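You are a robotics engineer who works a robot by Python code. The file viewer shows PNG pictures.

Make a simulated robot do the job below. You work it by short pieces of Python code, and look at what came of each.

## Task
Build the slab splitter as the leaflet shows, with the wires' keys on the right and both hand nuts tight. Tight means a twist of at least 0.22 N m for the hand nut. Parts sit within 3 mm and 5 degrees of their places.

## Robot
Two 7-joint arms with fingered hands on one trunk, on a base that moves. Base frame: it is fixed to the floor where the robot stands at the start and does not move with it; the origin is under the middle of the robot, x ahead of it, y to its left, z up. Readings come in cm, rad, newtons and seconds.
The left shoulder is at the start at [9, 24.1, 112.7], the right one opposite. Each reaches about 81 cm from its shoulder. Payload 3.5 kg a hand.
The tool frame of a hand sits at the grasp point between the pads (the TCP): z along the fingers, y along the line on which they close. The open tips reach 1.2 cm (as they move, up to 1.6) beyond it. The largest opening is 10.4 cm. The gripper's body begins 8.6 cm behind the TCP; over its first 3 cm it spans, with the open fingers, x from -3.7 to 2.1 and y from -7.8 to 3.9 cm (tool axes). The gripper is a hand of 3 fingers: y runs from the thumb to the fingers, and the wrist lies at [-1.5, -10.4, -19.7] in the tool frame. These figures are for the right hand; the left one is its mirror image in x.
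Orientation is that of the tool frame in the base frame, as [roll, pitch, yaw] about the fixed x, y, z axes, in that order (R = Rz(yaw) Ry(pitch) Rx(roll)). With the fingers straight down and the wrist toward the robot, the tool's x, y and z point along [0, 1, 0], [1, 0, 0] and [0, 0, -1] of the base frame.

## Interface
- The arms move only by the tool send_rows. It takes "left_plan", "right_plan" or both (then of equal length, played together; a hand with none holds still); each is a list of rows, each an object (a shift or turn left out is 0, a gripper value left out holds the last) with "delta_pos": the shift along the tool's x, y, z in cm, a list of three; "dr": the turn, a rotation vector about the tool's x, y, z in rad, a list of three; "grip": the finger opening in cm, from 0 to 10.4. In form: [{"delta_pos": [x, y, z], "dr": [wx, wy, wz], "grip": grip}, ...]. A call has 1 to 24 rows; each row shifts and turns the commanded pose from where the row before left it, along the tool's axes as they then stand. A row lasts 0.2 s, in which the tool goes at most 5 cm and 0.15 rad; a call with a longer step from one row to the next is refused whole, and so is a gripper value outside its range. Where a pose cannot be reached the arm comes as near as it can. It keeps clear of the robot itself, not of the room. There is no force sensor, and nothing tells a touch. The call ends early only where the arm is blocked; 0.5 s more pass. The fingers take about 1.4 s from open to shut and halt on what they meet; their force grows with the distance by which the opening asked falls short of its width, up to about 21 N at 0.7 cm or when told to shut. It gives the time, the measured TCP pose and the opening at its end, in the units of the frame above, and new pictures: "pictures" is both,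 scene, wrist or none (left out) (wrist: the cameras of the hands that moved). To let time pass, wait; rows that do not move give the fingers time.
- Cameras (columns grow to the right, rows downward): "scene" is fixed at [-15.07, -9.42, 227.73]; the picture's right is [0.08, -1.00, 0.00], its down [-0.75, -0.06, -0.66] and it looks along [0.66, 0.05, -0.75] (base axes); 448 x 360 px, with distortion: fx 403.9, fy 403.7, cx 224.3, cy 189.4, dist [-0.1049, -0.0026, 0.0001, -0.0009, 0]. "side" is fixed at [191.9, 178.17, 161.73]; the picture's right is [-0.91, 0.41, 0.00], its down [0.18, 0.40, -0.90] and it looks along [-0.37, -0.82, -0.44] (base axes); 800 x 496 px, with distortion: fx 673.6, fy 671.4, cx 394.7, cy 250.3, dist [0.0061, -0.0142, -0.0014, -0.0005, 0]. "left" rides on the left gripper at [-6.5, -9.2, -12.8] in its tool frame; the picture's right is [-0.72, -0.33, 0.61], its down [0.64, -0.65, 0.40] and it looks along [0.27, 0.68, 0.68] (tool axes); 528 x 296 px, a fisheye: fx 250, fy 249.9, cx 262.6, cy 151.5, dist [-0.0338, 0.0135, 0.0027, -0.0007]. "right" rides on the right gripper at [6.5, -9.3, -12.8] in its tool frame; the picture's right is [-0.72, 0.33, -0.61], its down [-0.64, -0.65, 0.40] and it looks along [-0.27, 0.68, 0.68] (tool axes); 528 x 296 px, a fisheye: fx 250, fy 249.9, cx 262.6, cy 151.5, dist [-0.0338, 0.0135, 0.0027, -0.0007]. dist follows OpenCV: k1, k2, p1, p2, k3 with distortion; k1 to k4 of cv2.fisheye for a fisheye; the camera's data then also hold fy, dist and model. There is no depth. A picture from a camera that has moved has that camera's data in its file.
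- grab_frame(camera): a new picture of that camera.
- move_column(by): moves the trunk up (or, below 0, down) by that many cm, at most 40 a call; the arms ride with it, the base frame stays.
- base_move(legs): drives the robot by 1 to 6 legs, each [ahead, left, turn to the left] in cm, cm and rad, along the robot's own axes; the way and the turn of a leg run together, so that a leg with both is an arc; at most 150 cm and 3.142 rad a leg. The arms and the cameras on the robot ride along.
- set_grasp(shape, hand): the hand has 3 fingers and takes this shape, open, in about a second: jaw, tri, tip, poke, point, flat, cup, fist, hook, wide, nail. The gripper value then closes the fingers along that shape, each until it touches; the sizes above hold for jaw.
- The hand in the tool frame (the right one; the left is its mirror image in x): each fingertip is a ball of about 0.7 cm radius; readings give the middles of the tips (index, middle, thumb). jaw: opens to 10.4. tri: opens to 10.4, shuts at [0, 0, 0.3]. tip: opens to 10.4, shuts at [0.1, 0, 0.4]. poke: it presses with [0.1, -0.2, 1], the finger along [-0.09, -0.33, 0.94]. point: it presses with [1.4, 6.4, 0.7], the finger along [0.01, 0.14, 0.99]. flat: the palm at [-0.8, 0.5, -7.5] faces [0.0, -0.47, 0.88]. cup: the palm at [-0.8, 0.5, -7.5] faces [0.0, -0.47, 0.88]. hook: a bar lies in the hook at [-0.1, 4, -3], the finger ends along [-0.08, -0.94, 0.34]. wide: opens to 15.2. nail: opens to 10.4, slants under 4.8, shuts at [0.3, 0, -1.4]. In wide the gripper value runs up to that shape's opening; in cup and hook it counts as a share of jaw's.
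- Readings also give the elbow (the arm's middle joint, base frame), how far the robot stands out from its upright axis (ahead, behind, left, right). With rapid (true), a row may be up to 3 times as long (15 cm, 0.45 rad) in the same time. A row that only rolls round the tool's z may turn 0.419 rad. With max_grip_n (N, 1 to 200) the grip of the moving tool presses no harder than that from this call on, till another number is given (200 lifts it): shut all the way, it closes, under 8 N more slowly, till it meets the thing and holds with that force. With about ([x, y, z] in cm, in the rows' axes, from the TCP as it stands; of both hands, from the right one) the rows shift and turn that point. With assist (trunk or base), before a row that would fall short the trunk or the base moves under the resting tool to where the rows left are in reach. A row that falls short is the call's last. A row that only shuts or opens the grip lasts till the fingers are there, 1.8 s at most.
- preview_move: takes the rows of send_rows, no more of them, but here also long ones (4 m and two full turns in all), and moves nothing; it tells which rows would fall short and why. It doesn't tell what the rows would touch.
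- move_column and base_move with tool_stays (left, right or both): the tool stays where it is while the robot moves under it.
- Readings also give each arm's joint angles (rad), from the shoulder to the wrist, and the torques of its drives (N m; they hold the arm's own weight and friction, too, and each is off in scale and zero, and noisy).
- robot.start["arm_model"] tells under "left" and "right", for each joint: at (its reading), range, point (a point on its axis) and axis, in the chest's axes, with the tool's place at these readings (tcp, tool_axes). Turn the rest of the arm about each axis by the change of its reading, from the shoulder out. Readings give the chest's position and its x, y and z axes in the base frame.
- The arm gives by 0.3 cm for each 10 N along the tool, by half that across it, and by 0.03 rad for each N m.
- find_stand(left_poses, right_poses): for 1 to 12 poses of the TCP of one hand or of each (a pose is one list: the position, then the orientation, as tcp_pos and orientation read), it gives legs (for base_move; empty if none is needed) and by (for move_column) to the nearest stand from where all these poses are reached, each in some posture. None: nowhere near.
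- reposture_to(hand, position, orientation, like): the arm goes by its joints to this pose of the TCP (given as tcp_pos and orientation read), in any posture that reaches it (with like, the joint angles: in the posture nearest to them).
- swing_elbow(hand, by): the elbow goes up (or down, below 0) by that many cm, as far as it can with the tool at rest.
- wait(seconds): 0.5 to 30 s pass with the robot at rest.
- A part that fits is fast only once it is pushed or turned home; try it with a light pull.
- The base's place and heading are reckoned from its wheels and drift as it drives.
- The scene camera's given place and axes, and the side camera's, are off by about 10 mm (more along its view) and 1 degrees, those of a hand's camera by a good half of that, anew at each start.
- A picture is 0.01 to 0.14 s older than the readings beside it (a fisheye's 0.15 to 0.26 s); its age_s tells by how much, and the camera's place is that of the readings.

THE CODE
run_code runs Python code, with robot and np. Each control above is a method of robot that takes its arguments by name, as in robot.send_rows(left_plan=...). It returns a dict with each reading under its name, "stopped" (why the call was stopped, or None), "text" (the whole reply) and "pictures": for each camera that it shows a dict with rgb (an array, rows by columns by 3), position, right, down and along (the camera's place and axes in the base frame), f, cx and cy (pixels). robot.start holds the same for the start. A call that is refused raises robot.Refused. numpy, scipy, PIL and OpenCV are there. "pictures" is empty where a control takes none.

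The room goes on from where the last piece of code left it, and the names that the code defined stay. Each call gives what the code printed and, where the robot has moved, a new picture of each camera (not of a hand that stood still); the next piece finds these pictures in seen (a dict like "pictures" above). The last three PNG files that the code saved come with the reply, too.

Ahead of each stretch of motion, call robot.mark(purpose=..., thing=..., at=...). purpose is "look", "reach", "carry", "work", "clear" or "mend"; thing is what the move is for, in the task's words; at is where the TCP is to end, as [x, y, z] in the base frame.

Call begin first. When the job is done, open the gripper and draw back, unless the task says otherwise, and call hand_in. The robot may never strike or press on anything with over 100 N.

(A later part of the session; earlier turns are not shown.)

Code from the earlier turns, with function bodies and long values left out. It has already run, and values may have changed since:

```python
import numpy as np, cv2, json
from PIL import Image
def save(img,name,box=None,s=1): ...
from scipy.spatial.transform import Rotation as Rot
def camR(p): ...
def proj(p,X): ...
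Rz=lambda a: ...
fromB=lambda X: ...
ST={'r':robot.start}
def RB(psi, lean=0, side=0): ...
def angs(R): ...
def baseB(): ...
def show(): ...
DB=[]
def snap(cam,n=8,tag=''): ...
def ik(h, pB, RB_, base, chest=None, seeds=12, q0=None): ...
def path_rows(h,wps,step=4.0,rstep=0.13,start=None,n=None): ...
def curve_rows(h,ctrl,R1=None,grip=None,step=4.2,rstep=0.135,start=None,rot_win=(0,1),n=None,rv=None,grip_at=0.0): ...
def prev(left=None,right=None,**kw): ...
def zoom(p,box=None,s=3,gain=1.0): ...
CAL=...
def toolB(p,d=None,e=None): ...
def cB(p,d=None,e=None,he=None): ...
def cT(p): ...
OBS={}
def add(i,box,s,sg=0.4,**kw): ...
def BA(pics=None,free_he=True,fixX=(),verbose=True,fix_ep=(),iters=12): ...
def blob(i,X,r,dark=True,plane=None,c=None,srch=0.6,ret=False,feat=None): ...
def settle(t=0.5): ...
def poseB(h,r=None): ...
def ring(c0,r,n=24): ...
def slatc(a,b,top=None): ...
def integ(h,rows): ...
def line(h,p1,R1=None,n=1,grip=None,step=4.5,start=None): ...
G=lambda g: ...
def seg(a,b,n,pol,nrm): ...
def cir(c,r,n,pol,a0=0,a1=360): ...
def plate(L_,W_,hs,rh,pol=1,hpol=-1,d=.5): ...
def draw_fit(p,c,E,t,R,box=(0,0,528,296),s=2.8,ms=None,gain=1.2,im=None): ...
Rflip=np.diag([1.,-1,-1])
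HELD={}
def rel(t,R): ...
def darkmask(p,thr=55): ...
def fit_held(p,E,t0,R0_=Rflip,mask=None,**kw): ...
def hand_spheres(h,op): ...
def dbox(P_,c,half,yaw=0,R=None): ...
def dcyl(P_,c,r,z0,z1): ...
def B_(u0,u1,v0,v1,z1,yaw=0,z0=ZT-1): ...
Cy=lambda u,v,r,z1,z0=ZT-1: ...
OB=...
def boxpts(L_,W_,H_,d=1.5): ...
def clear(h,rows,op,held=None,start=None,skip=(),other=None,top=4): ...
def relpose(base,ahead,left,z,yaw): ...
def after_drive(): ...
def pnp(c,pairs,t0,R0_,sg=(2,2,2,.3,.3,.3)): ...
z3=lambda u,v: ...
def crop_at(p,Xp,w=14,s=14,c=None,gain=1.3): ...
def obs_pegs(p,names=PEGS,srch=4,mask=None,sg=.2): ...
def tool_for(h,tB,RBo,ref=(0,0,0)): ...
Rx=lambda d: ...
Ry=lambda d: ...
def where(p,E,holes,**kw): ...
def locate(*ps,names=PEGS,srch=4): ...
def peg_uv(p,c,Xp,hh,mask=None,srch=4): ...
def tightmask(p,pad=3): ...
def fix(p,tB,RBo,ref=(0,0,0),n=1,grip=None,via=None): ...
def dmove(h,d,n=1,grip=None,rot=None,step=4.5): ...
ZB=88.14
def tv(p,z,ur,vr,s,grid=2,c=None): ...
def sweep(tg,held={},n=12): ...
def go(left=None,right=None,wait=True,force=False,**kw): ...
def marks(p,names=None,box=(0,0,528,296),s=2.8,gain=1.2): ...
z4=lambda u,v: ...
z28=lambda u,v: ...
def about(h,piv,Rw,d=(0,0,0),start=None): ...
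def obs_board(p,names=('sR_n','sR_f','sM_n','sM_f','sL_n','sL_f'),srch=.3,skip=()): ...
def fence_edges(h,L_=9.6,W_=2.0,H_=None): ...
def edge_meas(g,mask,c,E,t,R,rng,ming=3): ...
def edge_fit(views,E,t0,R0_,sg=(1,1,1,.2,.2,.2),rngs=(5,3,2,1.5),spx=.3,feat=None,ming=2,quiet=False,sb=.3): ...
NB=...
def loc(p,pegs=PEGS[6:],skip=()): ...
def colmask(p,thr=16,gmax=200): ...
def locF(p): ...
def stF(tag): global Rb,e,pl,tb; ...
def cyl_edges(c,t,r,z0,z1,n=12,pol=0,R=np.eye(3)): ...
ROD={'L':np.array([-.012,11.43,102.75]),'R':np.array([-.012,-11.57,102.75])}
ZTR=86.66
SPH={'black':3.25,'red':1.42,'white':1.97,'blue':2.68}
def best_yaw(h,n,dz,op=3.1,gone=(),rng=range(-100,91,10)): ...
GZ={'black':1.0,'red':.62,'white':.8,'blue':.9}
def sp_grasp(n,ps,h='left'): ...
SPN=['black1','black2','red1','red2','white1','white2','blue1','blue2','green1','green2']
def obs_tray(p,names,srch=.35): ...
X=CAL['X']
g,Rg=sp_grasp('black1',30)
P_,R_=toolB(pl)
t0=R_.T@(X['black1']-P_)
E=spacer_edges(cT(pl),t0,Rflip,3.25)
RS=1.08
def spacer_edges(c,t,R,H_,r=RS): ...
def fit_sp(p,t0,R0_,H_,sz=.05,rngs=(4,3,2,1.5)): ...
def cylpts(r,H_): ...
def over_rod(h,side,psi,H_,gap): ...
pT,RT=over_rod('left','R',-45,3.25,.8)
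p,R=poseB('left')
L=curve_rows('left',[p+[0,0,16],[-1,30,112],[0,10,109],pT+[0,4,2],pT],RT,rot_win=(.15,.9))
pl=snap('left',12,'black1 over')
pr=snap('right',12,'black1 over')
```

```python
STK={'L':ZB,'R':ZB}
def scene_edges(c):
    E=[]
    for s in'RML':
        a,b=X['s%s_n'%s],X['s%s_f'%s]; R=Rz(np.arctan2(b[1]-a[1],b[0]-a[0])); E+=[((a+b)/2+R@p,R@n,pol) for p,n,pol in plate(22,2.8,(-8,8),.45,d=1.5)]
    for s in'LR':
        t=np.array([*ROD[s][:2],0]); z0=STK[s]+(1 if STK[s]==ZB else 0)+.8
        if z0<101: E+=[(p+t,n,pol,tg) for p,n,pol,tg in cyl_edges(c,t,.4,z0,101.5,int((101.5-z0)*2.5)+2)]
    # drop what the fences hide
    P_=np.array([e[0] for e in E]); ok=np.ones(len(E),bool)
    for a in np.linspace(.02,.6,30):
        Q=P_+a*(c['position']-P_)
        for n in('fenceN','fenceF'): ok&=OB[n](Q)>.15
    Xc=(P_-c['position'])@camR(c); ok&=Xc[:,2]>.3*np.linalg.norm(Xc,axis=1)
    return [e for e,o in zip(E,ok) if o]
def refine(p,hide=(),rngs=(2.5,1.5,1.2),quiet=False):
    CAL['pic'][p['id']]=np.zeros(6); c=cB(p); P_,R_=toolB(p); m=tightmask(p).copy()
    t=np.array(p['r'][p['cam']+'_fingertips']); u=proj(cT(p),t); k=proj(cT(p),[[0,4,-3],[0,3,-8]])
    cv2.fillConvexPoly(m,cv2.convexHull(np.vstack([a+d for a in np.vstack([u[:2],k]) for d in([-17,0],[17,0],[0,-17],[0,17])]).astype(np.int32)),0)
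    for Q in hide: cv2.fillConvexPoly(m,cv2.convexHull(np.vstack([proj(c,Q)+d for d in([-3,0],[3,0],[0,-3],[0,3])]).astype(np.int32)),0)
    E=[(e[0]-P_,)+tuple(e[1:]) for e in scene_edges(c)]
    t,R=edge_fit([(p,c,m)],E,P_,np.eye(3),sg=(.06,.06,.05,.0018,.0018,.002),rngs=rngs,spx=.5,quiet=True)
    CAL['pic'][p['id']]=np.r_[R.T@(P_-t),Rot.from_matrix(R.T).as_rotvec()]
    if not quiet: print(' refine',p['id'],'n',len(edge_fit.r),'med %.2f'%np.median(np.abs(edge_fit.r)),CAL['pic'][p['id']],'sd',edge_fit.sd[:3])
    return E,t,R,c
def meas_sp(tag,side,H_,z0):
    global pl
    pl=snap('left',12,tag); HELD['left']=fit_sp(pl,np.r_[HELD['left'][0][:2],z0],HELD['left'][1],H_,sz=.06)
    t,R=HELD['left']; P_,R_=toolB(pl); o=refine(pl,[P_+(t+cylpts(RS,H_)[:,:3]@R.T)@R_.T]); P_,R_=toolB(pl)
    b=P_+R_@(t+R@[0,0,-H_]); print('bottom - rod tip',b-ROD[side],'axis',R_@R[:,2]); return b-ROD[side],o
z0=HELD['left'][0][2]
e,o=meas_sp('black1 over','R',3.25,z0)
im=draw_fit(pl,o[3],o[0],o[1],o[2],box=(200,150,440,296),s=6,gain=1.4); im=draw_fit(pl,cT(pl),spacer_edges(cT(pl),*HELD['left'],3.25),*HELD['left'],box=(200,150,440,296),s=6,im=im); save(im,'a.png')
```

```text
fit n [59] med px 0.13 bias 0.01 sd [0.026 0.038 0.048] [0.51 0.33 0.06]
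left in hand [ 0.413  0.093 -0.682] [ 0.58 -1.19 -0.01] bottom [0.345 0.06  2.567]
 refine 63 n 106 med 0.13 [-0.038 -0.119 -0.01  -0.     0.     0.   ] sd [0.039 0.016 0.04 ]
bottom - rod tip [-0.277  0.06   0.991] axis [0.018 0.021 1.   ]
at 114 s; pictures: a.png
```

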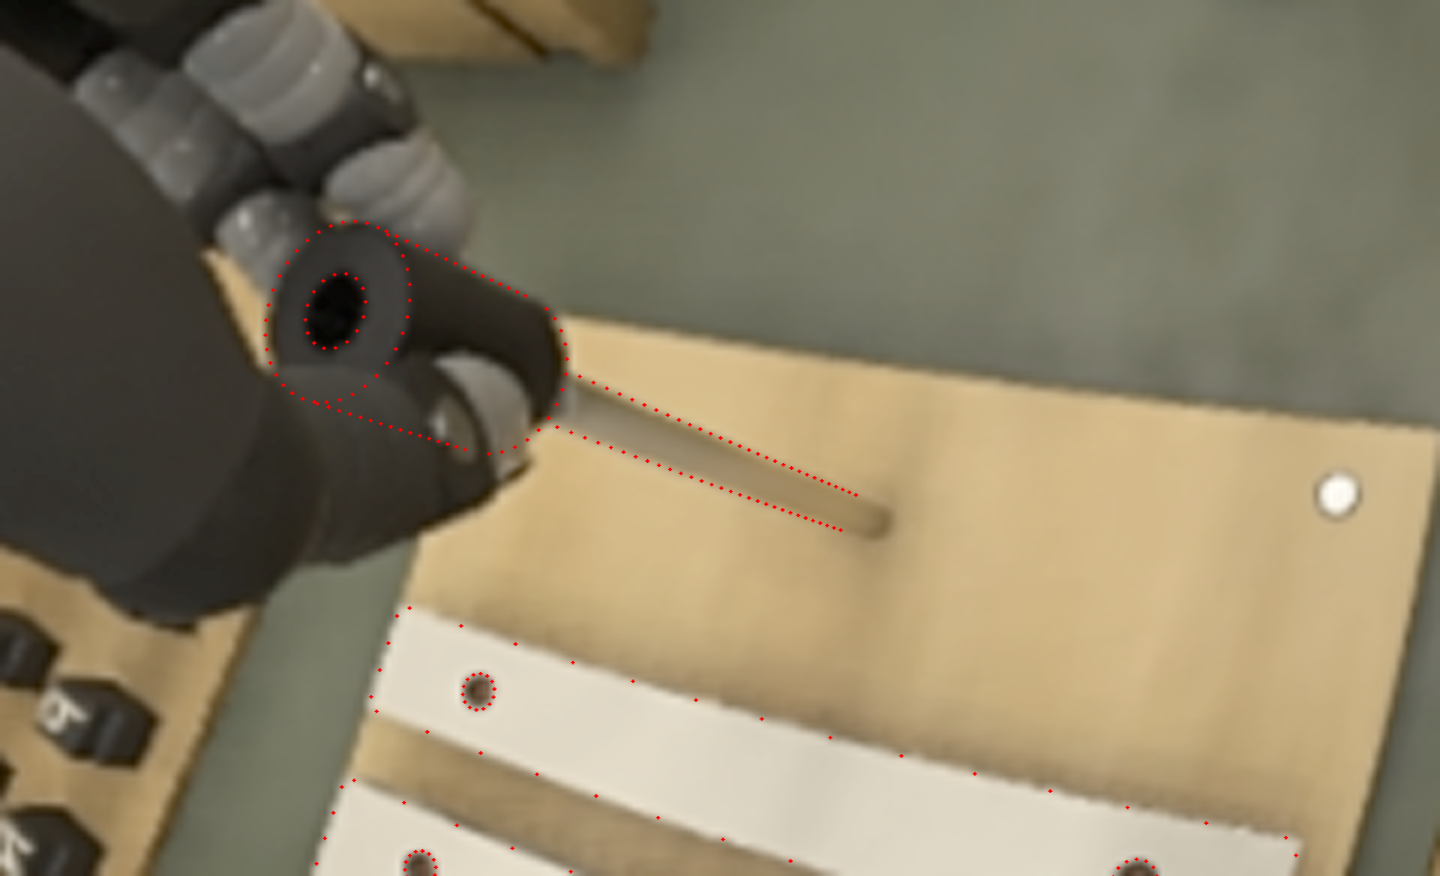

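```python
def align_rows(p,side,H_,gap,gain=.85,n=2):
    h=p['cam']; t,R=HELD[h]; P_,R_=toolB(p); b=P_+R_@(t+R@[0,0,-H_]); Q=Rot.align_vectors([[0,0,1.]],[R_@R[:,2]])[0].as_matrix()
    goal=ROD[side]+[0,0,gap]; goal[:2]=b[:2]+gain*(goal[:2]-b[:2])
    return line(h,goal+Q@(P_-b),Q@R_,n=n,start=(P_,R_))
go(align_rows(pl,'R',3.25,.3)); e,o=meas_sp('black1 near','R',3.25,z0)
if np.abs(e[:2]).max()<.13:
    p,R=poseB('left'); d=np.r_[-.5*e[:2],0]
    go(path_rows('left',[(p+d-[0,0,.15],None,None),(p+d-[0,0,e[2]+1.3],None,None,.45)])); e,o=meas_sp('black1 on','R',3.25,z0)
save(zoom(pl,(200,150,440,296),6,1.4),'a.png')
```

```text
left [ -0.237 -11.748 105.596] [-44.88   0.6    1.51] open 1.55 elb [-10.  22. 116.] t 115.1
fit n [59] med px 0.16 bias 0.03 sd [0.026 0.04  0.049] [0.55 0.33 0.06]
left in hand [ 0.402  0.089 -0.701] [ 1.25 -1.33  0.  ] bottom [0.326 0.018 2.548]
 refine 64 n 107 med 0.15 [-0.059 -0.034  0.017  0.     0.     0.   ] sd [0.038 0.014 0.039]
bottom - rod tip [ 0.043 -0.042  0.328] axis [ 0.007 -0.01   1.   ]
left [ -0.245 -11.891 103.898] [-44.91   0.59   1.5 ] open 1.57 elb [-11.  23. 115.] t 117.0
fit n [60] med px 0.15 bias 0.05 sd [0.026 0.038 0.048] [0.51 0.32 0.06]
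left in hand [ 0.392  0.094 -0.686] [ 0.46 -0.34  0.  ] bottom [0.373 0.068 2.564]
 refine 65 n 93 med 0.15 [-0.055  0.018  0.005  0.     0.     0.001] sd [0.039 0.015 0.039]
bottom - rod tip [ 0.105 -0.064 -1.376] axis [-0.015 -0.013  1.   ]
at 117 s; pictures: scene, left, side, a.png
```

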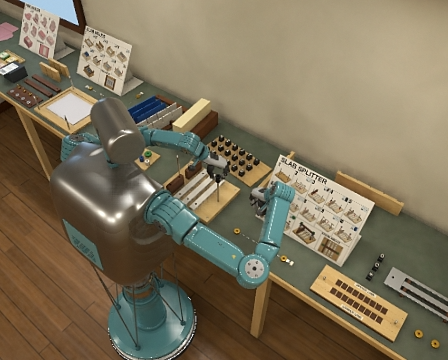

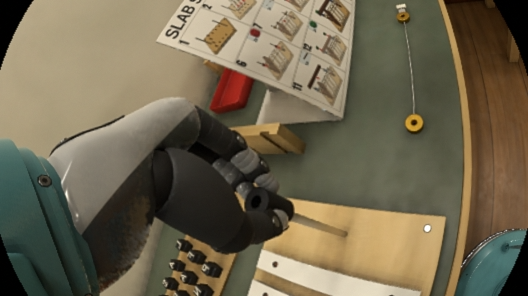

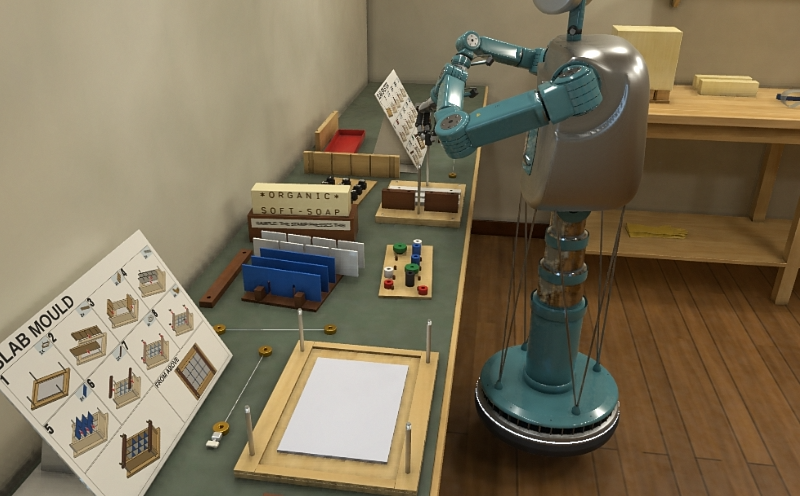

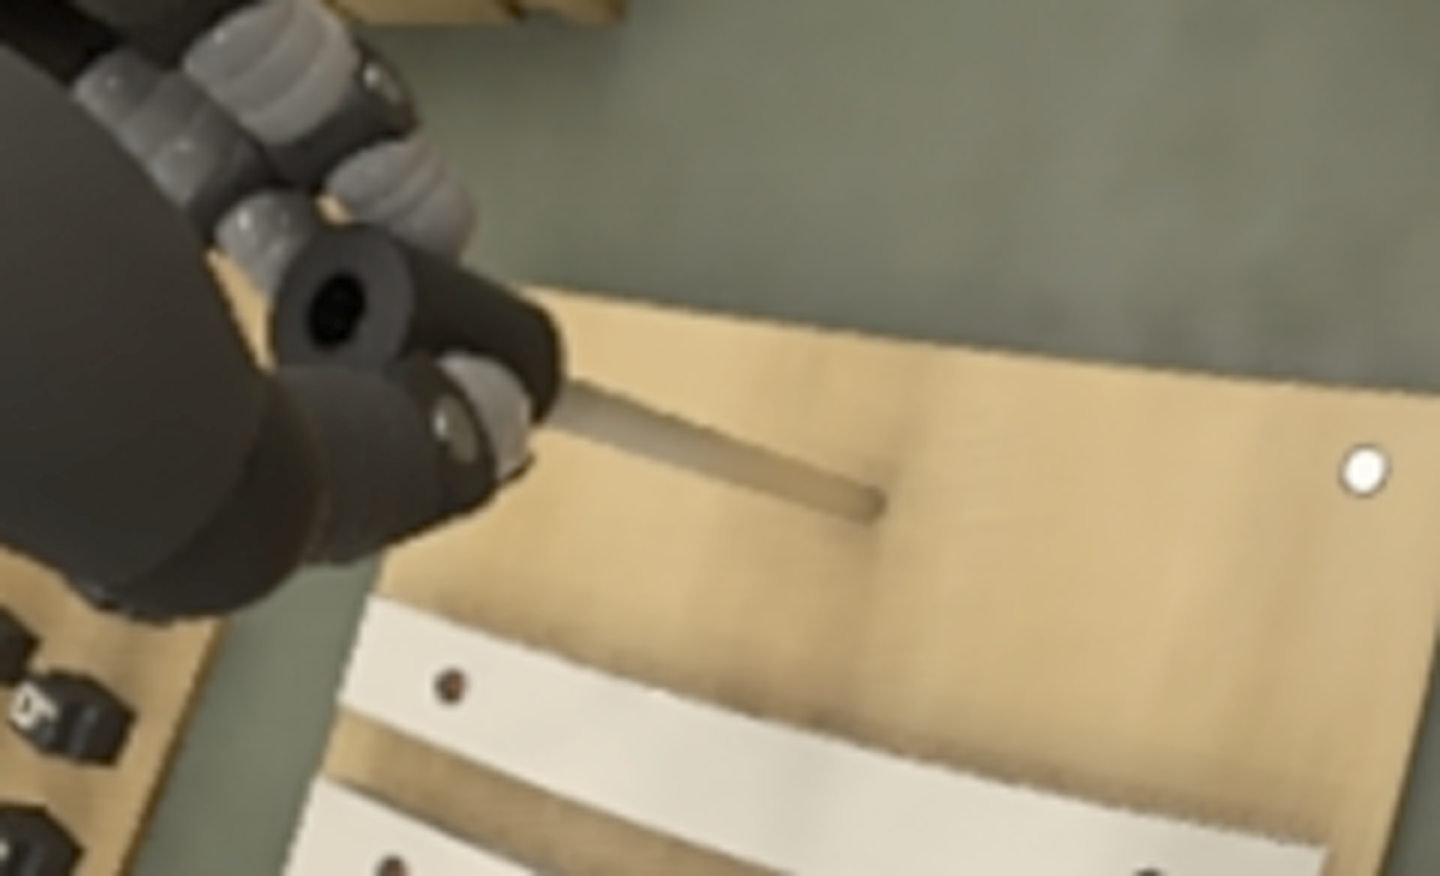

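```python
p,R=poseB('left'); go(line('left',[p[0]-.05,p[1]+.05,97.0],step=1.4))
e,o=meas_sp('black1 low','R',3.25,z0); pr=snap('right',8,'black1 low')
save(np.hstack([zoom(pl,(150,100,350,280),4,1.5),zoom(pr,(200,0,350,135),5.334,1.5)[:720]]),'a.png')
```

```text
left [ -0.302 -11.895  97.187] [-44.9    0.61   1.53] open 1.36 elb [-13.  23. 112.] t 119.0
fit n [49] med px 0.14 bias -0.27 sd [0.027 0.041 0.052] [0.55 0.34 0.06]
left in hand [ 0.459  0.105 -0.655] [ 0.29 -0.33  0.  ] bottom [0.44  0.088 2.595]
 refine 66 n 42 med 0.10 [-0.066 -0.008 -0.036 -0.     0.001  0.001] sd [0.042 0.015 0.036]
bottom - rod tip [ 0.1   -0.067 -8.175] axis [-0.018 -0.01   1.   ]
at 119 s; pictures: scene, left, side, a.png
```

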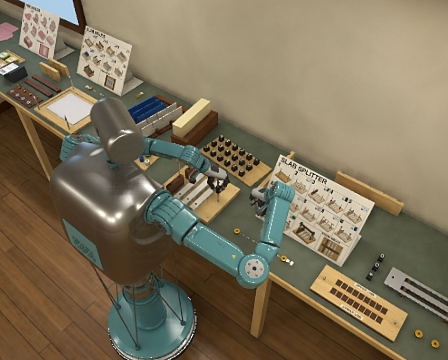

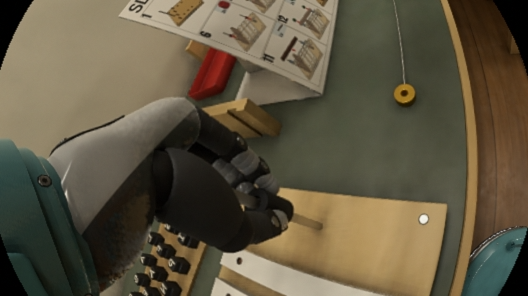

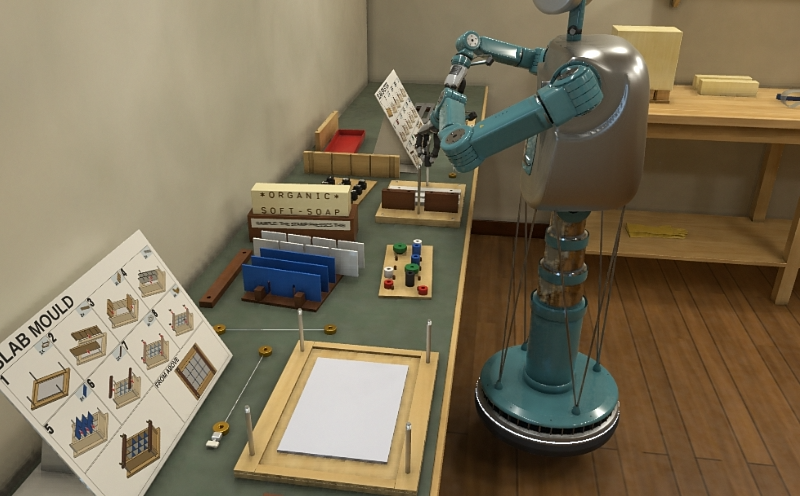

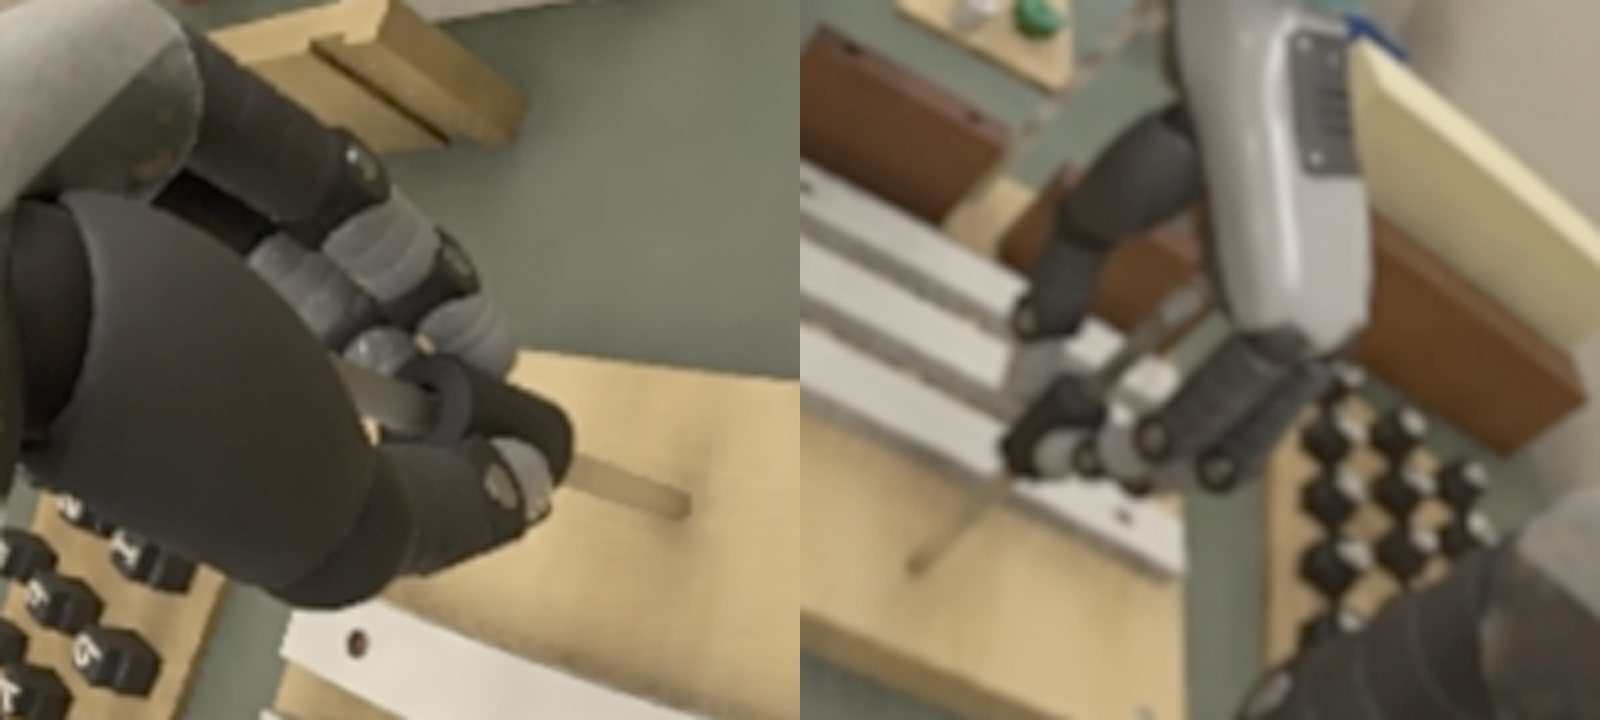

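```python
def leave_to(n,ps,extra=-.6,op=3.1):
    p,R=poseB('left'); g,Rg=sp_grasp(n,ps); p1=p+[0,0,extra]; top=np.array([p[0],p[1],104.6])
    rows=(line('left',p1) if extra else [])+G(op)+line('left',top,start=(p1,R),step=3.6)
    rows2=curve_rows('left',[top+[0,2,3],[g[0],(top[1]+g[1])/2,109],g+[0,0,16],g+[0,0,3.5]],Rg,start=(top,R),rot_win=(.05,.9))
    print(len(rows+rows2),clear('left',rows2,op,start=(top,R)))
    robot.mark(purpose='clear',thing='spacer',at=list(fromB(top))); go(rows,wait=False)
    robot.mark(purpose='reach',thing=n[:-1]+' spacer',at=list(fromB(g))); go(rows2)
def hover_check(n):
    global pl
    pl=snap('left',12,n+' hover'); Pt,rr,con,ok=blob(pl['id'],X[n],.45,ret=True,srch=.5); print('hole',Pt-X[n],rr,con); return Pt,con>20 and .36<rr<.56 and np.linalg.norm(Pt-X[n])<.3
leave_to('black2',-10); STK['R']=ZB+3.25
Pt,ok=hover_check('black2'); pr=snap('right',8,'black R done')
save(np.hstack([zoom(pl,(180,120,420,296),3.5,1.3),zoom(pr,(170,20,310,140),5.14,1.3)[:616]]),'a.png')
```

```text
22 [('rodR', (1.41, 0, 0)), ('black2', (2.07, 16, 2)), ('rodL', (2.98, 6, 0)), ('red1', (3.87, 16, 1))]
left [ -0.459 -11.865 104.199] [-44.96   0.67   1.39] open 3.07 elb [-11.  23. 115.] t 121.2
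left [-2.536 50.852 92.561] [-10.24   0.15   0.12] open 3.1 elb [-36.  54. 127.] t 125.6
hole [ 0.11  -0.004  0.   ] 0.45302013 41.666103
at 126 s; pictures: scene, left, side, a.png
```

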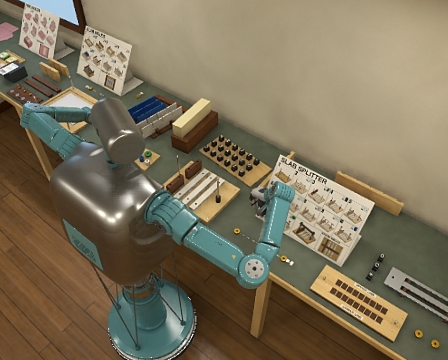

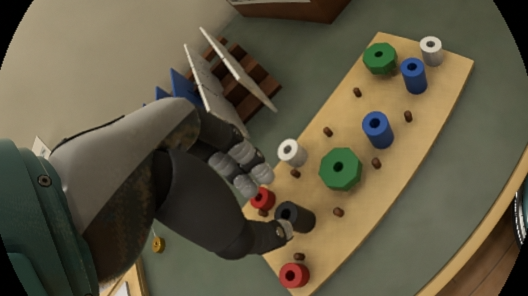

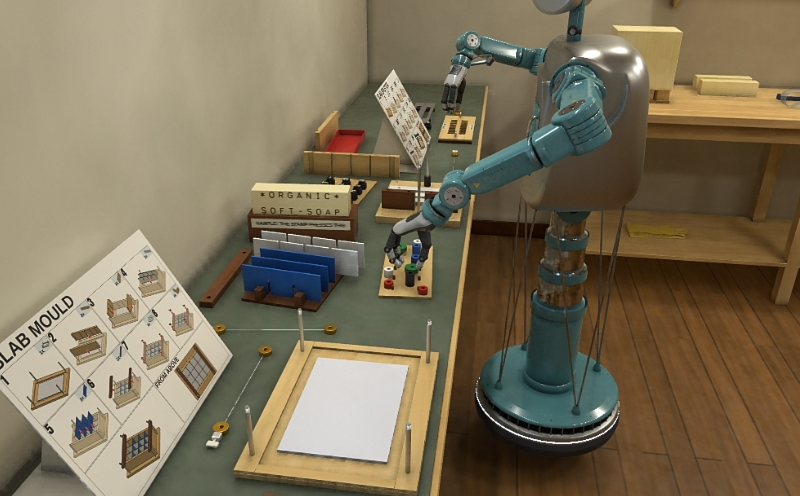

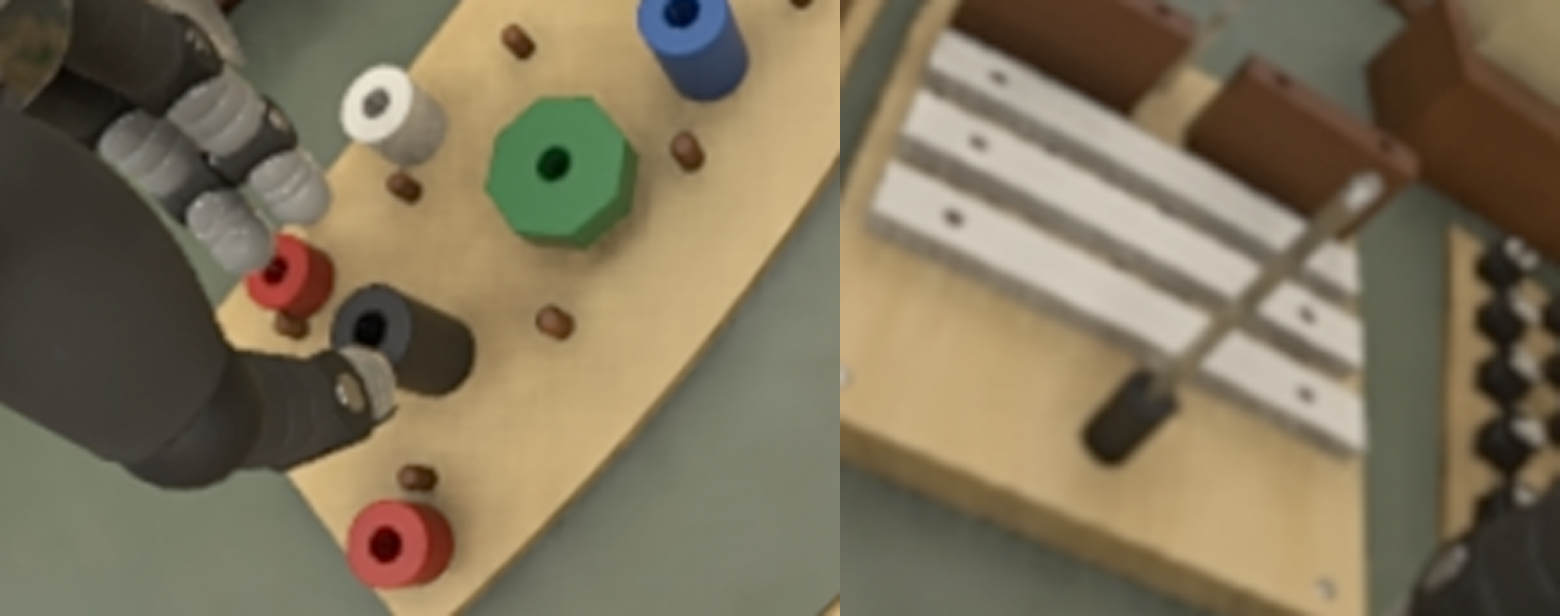

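```python
import inspect
print(GZ, SPH, STK)
show()
```

```text
{'black': 1.0, 'red': 0.62, 'white': 0.8, 'blue': 0.9} {'black': 3.25, 'red': 1.42, 'white': 1.97, 'blue': 2.68} {'L': 88.14, 'R': 91.39}
t 125.6 base [-43.232   0.284   0.111] chest [69.84, 34.28, 127.13] pitch 4.6
left [-2.536 50.852 92.561] [-10.237   0.151   0.117] open 3.1 jaw elbow [-36.32   54.274 126.95 ] q [0.531, 1.62, -0.998, 1.717, 1.62, -0.377, -0.124]
right [ -5.98  -35.979 106.902] [64.869  0.024 -0.149] open 2.85 jaw elbow [-35.126 -52.894 119.82 ] q [0.147, 1.306, 0.12, 1.977, 1.831, -1.363, -0.745]
at 126 s; pictures: none, as the robot has not moved
```

```python
g,Rg=sp_grasp('black2',-10)
robot.mark(purpose='reach',thing='black spacer',at=list(fromB(g)))
go(line('left',g,Rg,step=1.3)+G(0),max_grip_n=13)
pl=snap('left',12,'black2 held'); P_,R_=toolB(pl); t0=R_.T@(X['black2']-P_); print(t0)
HELD['left']=fit_sp(pl,t0,Rflip,3.25); z0=HELD['left'][0][2]
```

```text
left [-2.668 50.919 89.36 ] [-10.23  -0.19  -0.19] open 1.25 elb [-35.  54. 125.] t 128.3
[ 0.196 -0.08  -0.533]
fit n [61] med px 0.14 bias 0.04 sd [0.023 0.033 0.042] [0.51 0.32 0.06]
left in hand [ 0.313  0.038 -0.505] [ 0.7  -0.57  0.  ] bottom [ 0.281 -0.002  2.745]
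at 128 s; pictures: scene, left, side
```

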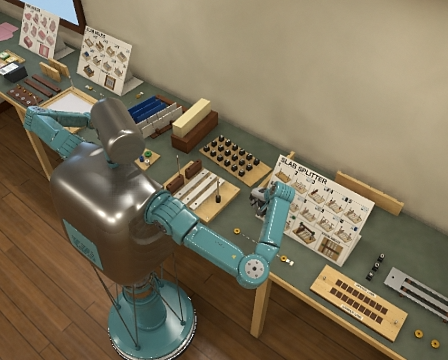

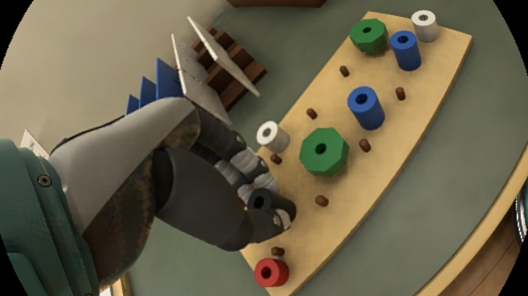

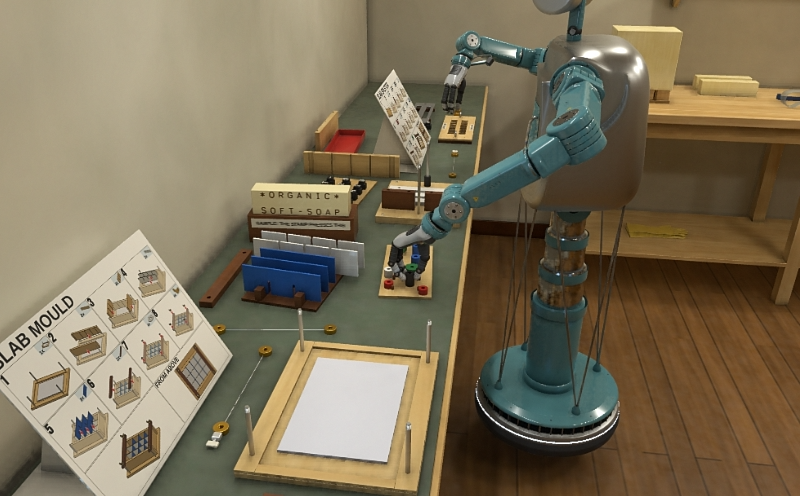

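```python
OB.pop('black2',None)
H=3.25
for ps in (-10,-20,-30):
    pT,RT=over_rod('left','L',ps,H,.8); p,R=poseB('left')
    rows=curve_rows('left',[p+[0,0,16],[p[0],(p[1]+pT[1])/2,111],pT+[0,6,3],pT],RT,rot_win=(.1,.9))
    print(ps,pT,len(rows),clear('left',rows,1.3,held=(cylpts(RS,H),HELD['left']),skip=('tray',)),prev(rows,None)[:200])
```

```text
-10 [ -0.097  11.132 106.291] 12 [('rodL', (1.05, 11, 31)), ('table', (1.85, 0, 37)), ('tp1', (1.89, 0, 25)), ('tp3', (1.98, 0, 29))] every row is in reach
left fingertips at the last pose, as now bent (base frame): [[110.7, 21.2, 105.9], [111.8, 22.6, 105.8], [108.9, 23.5, 105.9]]
-20 [ -0.147  11.151 106.291] 12 [('rodL', (1.05, 11, 31)), ('table', (1.85, 0, 37)), ('tp1', (1.89, 0, 25)), ('tp3', (1.98, 0, 29))] every row is in reach
left fingertips at the last pose, as now bent (base frame): [[110.5, 21.2, 105.9], [111.7, 22.3, 105.8], [109.0, 23.8, 106.0]]
-30 [ -0.193  11.179 106.291] 12 [('rodL', (1.05, 11, 33)), ('table', (1.85, 0, 37)), ('tp1', (1.89, 0, 25)), ('tp3', (1.98, 0, 29))] every row is in reach
left fingertips at the last pose, as now bent (base frame): [[110.2, 21.2, 105.9], [111.7, 22.1, 105.8], [109.3, 24.0, 105.9]]
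at 128 s; pictures: scene, side
```

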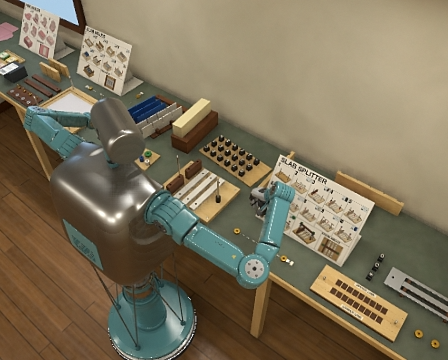

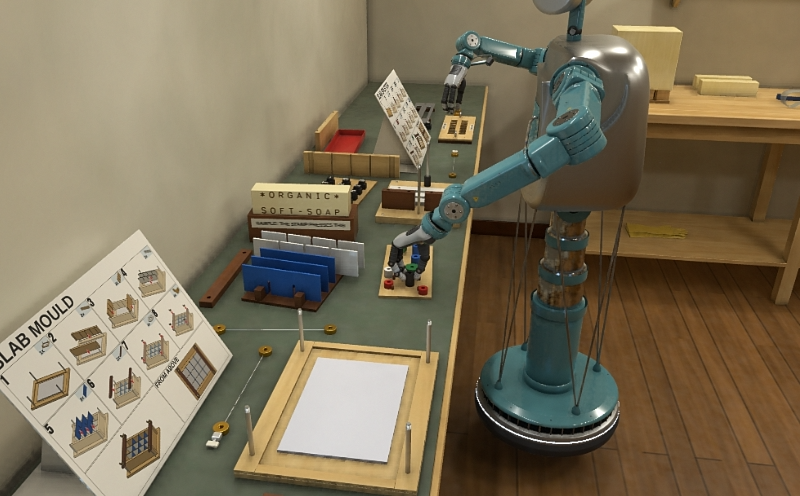

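```python
pT,RT=over_rod('left','L',-20,H,.8); p,R=poseB('left')
rows=curve_rows('left',[p+[0,0,16],[p[0],(p[1]+pT[1])/2,111],pT+[0,6,3],pT],RT,rot_win=(.1,.9))
robot.mark(purpose='carry',thing='black spacer',at=list(fromB(np.array([pT[0],pT[1],96.8]))))
go(rows)
e,o=meas_sp('black2 over L','L',H,z0)
E,t,R,c=o; im=draw_fit(pl,c,E,t,R); Image.fromarray(im).save('a.png')
```

```text
left [  0.016  11.111 106.434] [-19.73   0.75   0.62] open 1.29 elb [-16.  41. 115.] t 131.7
fit n [58] med px 0.17 bias 0.05 sd [0.026 0.037 0.048] [0.5  0.33 0.06]
left in hand [ 0.346 -0.009 -0.5  ] [ 0.22 -1.24 -0.01] bottom [ 0.275 -0.022  2.749]
 refine 71 n 300 med 0.16 [ 0.001 -0.127 -0.022  0.001  0.001 -0.   ] sd [0.024 0.015 0.028]
bottom - rod tip [ 0.146 -0.167  0.924] axis [-0.003  0.011  1.   ]
at 132 s; pictures: scene, left, side, a.png
```

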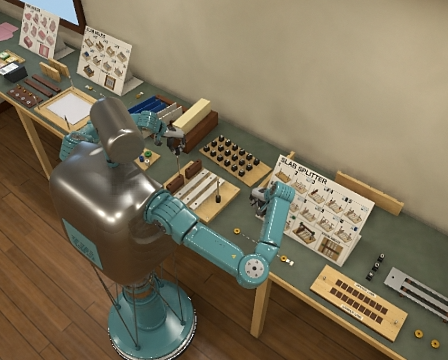

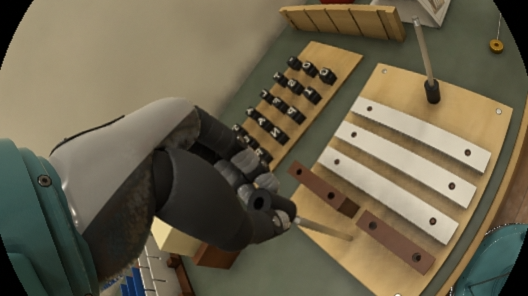

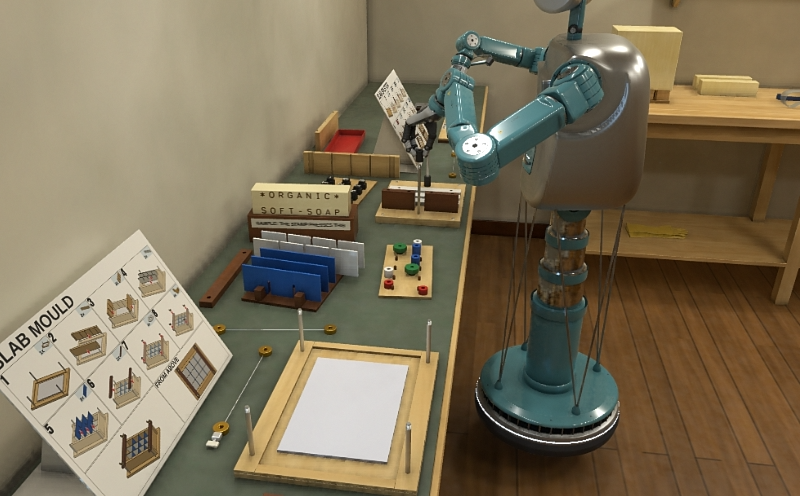

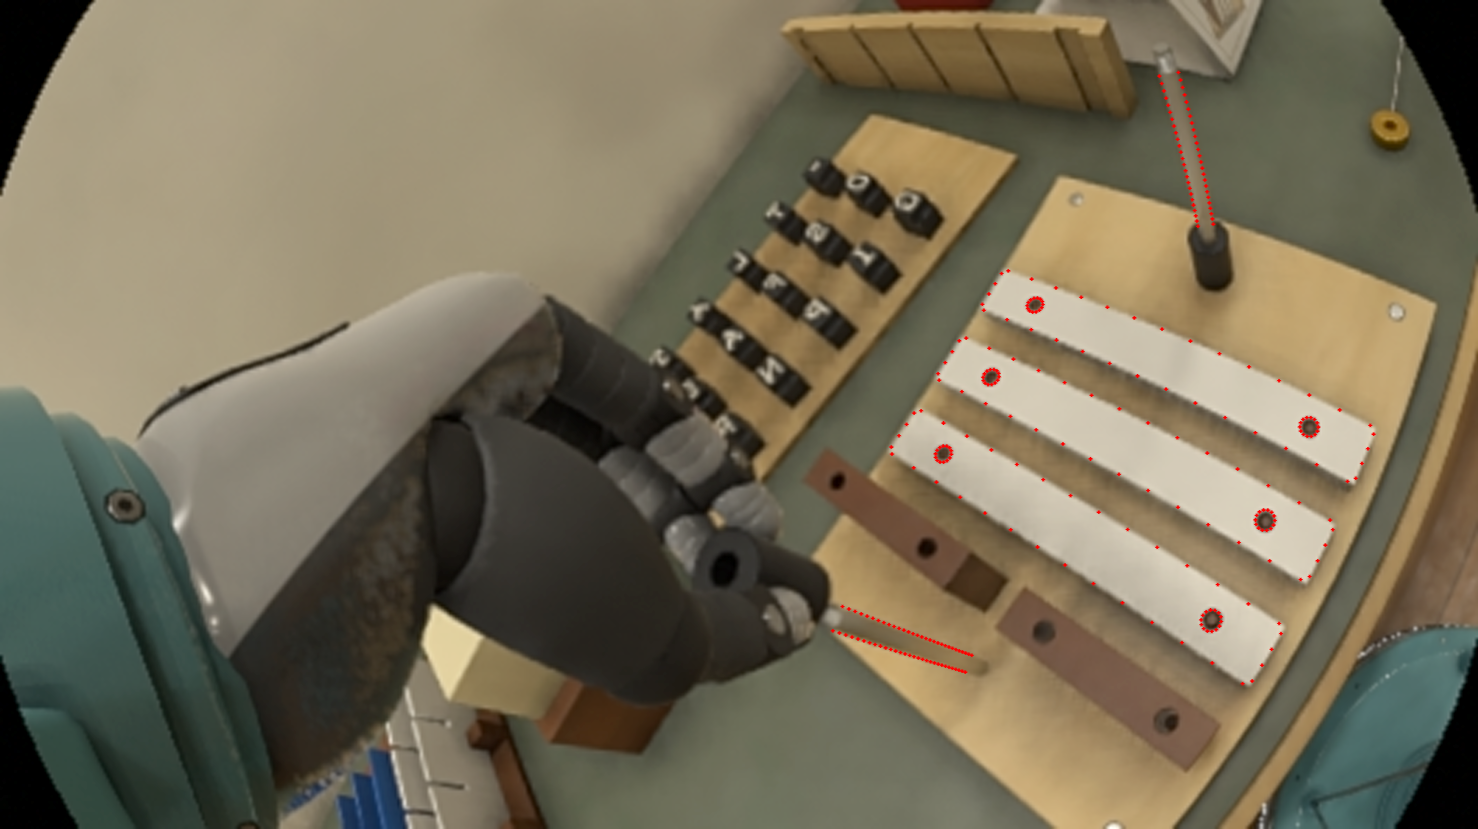

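```python
go(align_rows(pl,'L',H,.3))
e,o=meas_sp('black2 aligned','L',H,z0)
if np.linalg.norm(e[:2])<.13:
    go(dmove('left',[0,0,-1.3],n=3)); e,o=meas_sp('black2 in','L',H,z0)
```

```text
left [ -0.039  11.254 105.739] [-19.71   0.18   0.92] open 1.29 elb [-16.  41. 114.] t 133.0
fit n [57] med px 0.21 bias 0.09 sd [0.026 0.038 0.048] [0.51 0.33 0.06]
left in hand [ 0.378  0.009 -0.474] [-0.16 -1.41 -0.01] bottom [0.298 0.018 2.775]
 refine 72 n 299 med 0.17 [ 0.003 -0.061  0.045  0.     0.    -0.002] sd [0.023 0.014 0.028]
bottom - rod tip [0.058 0.055 0.242] axis [-0.003  0.01   1.   ]
left [ -0.074  11.257 104.505] [-19.75   0.19   0.91] open 1.29 elb [-17.  41. 114.] t 134.3
fit n [57] med px 0.19 bias 0.07 sd [0.026 0.038 0.048] [0.5  0.33 0.06]
left in hand [ 0.374  0.004 -0.481] [-0.01 -1.46 -0.01] bottom [0.292 0.005 2.768]
 refine 73 n 291 med 0.17 [-0.021 -0.101  0.017  0.     0.001 -0.001] sd [0.022 0.014 0.027]
bottom - rod tip [ 0.043  0.038 -1.003] axis [0.001 0.01  1.   ]
at 134 s; pictures: scene, left, side
```

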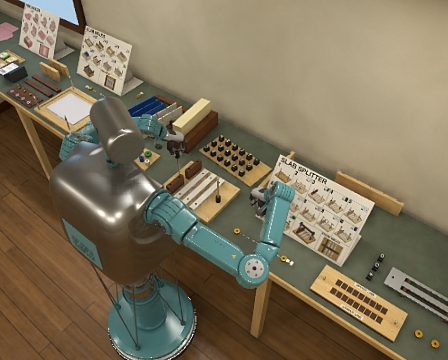

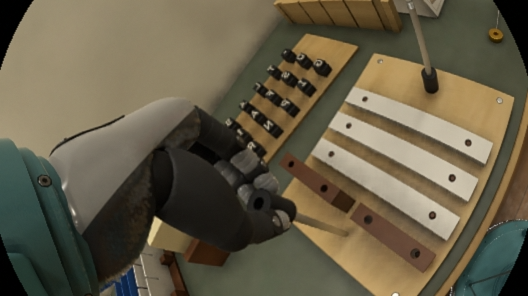

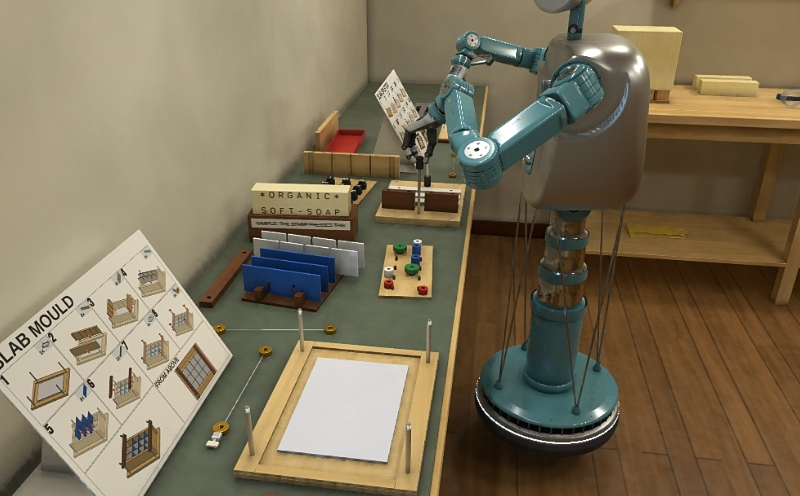

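```python
p,R=poseB('left'); p1=np.array([p[0]+.0,p[1]+.0,96.6]); top=np.array([p[0],p[1],104.8])
print(clear('left',line('left',p1,step=2.4),3.1,skip=('rodL',)))
go(line('left',p1,step=2.4),wait=False)
robot.mark(purpose='clear',thing='black spacer',at=list(fromB(top)))
go(G(3.1)+line('left',top,step=3.6))
STK['L']=ZB+3.25
pl=snap('left',12,'after black2'); pr=snap('right',12,'after black2')
print(blob(pr['id'],X['eyeA_L'],.45,ret=True,srch=.8))
im=np.vstack([zoom(pl,None,2.4,1.2),zoom(pr,None,2.4,1.2)]); Image.fromarray(im).save('a.png')
base=baseB()
for ps in(0,-15,-25,-35): print('L',ps,ik('left',X['eyeA_L']+[0,0,.3],RB(ps),base,seeds=4))
for ps in(0,15,25): print('R',ps,ik('right',X['eyeA_R']+[0,0,.3],RB(ps),base,seeds=4))
for ps in(0,-15,-25,-35): print('L rod',ps,ik('left',ROD['L']+[0,0,2],RB(ps),base,seeds=4))
for ps in(0,15,25): print('R rod',ps,ik('right',ROD['R']+[0,0,2],RB(ps),base,seeds=4))
```

```text
[('fenceF', (1.97, 3, 0)), ('fenceN', (3.08, 3, 2)), ('board', (7.35, 3, 0)), ('slatL', (7.5, 3, 0))]
left [-0.191 11.177 96.421] [-19.83   0.28   0.9 ] open 1.25 elb [-20.  42. 111.] t 135.6
left [  0.069  11.413 104.907] [-19.71   0.21   0.91] open 2.99 elb [-17.  41. 114.] t 138.4
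(array([ -6.857, -27.191,  86.911]), np.float32(0.45774692), np.float32(132.19295), np.uint8(1))
L 0 (np.float64(6.24), np.float64(0.0), array([ 0.87, -0.4 , -1.57,  1.19,  0.14, -1.47,  1.59]), array([-19.,  10., 108.]))
L -15 (np.float64(4.18), np.float64(0.0), array([ 0.89, -0.4 , -1.57,  1.17,  0.17, -1.34,  1.37]), array([-19.,  10., 109.]))
L -25 (np.float64(2.95), np.float64(0.0), array([ 0.91, -0.4 , -1.57,  1.15,  0.22, -1.24,  1.22]), array([-19.,  10., 109.]))
L -35 (np.float64(1.88), np.float64(0.0), array([ 0.93, -0.4 , -1.57,  1.12,  0.3 , -1.13,  1.05]), array([-18.,  10., 110.]))
R 0 (np.float64(0.0), np.float64(0.72), array([-0.22,  0.61,  0.53,  1.8 ,  0.87, -1.15, -0.3 ]), array([-43., -42., 104.]))
R 15 (np.float64(0.0), np.float64(0.83), array([-0.22,  0.72,  0.49,  1.69,  1.13, -1.14, -0.6 ]), array([-42., -45., 106.]))
R 25 (np.float64(0.0), np.float64(0.85), array([-0.2 ,  0.8 ,  0.44,  1.6 ,  1.28, -1.16, -0.8 ]), array([-41., -46., 107.]))
L rod 0 (np.float64(0.0), np.float64(0.25), array([ 1.32,  0.64, -1.32,  2.26,  0.74, -1.72,  1.44]), array([-14.,  40., 119.]))
L rod -15 (np.float64(0.0), np.float64(0.25), array([ 1.14,  0.69, -1.12,  2.27,  0.74, -1.61,  1.07]), array([-16.,  42., 116.]))
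L rod -25 (np.float64(0.0), np.float64(0.26), array([ 1.12,  0.73, -1.07,  2.25,  0.82, -1.49,  0.87]), array([-17.,  43., 116.]))
L rod -35 (np.float64(0.0), np.float64(0.3), array([ 1.12,  0.77, -1.06,  2.22,  0.93, -1.38,  0.67]), array([-17.,  44., 117.]))
R rod 0 (np.float64(0.0), np.float64(0.24), array([ 1.42,  0.69, -1.43,  2.27,  0.78, -1.65,  1.5 ]), array([-14., -41., 122.]))
R rod 15 (np.float64(0.0), np.float64(0.24), array([ 1.53,  0.79, -1.54,  2.28,  0.85, -1.37,  1.28]), array([-15., -43., 124.]))
R rod 25 (np.float64(0.0), np.float64(0.25), array([ 1.29,  0.82, -1.27,  2.26,  0.88, -1.37,  0.96]), array([-17., -44., 120.]))
at 138 s; pictures: scene, left, side, a.png
```

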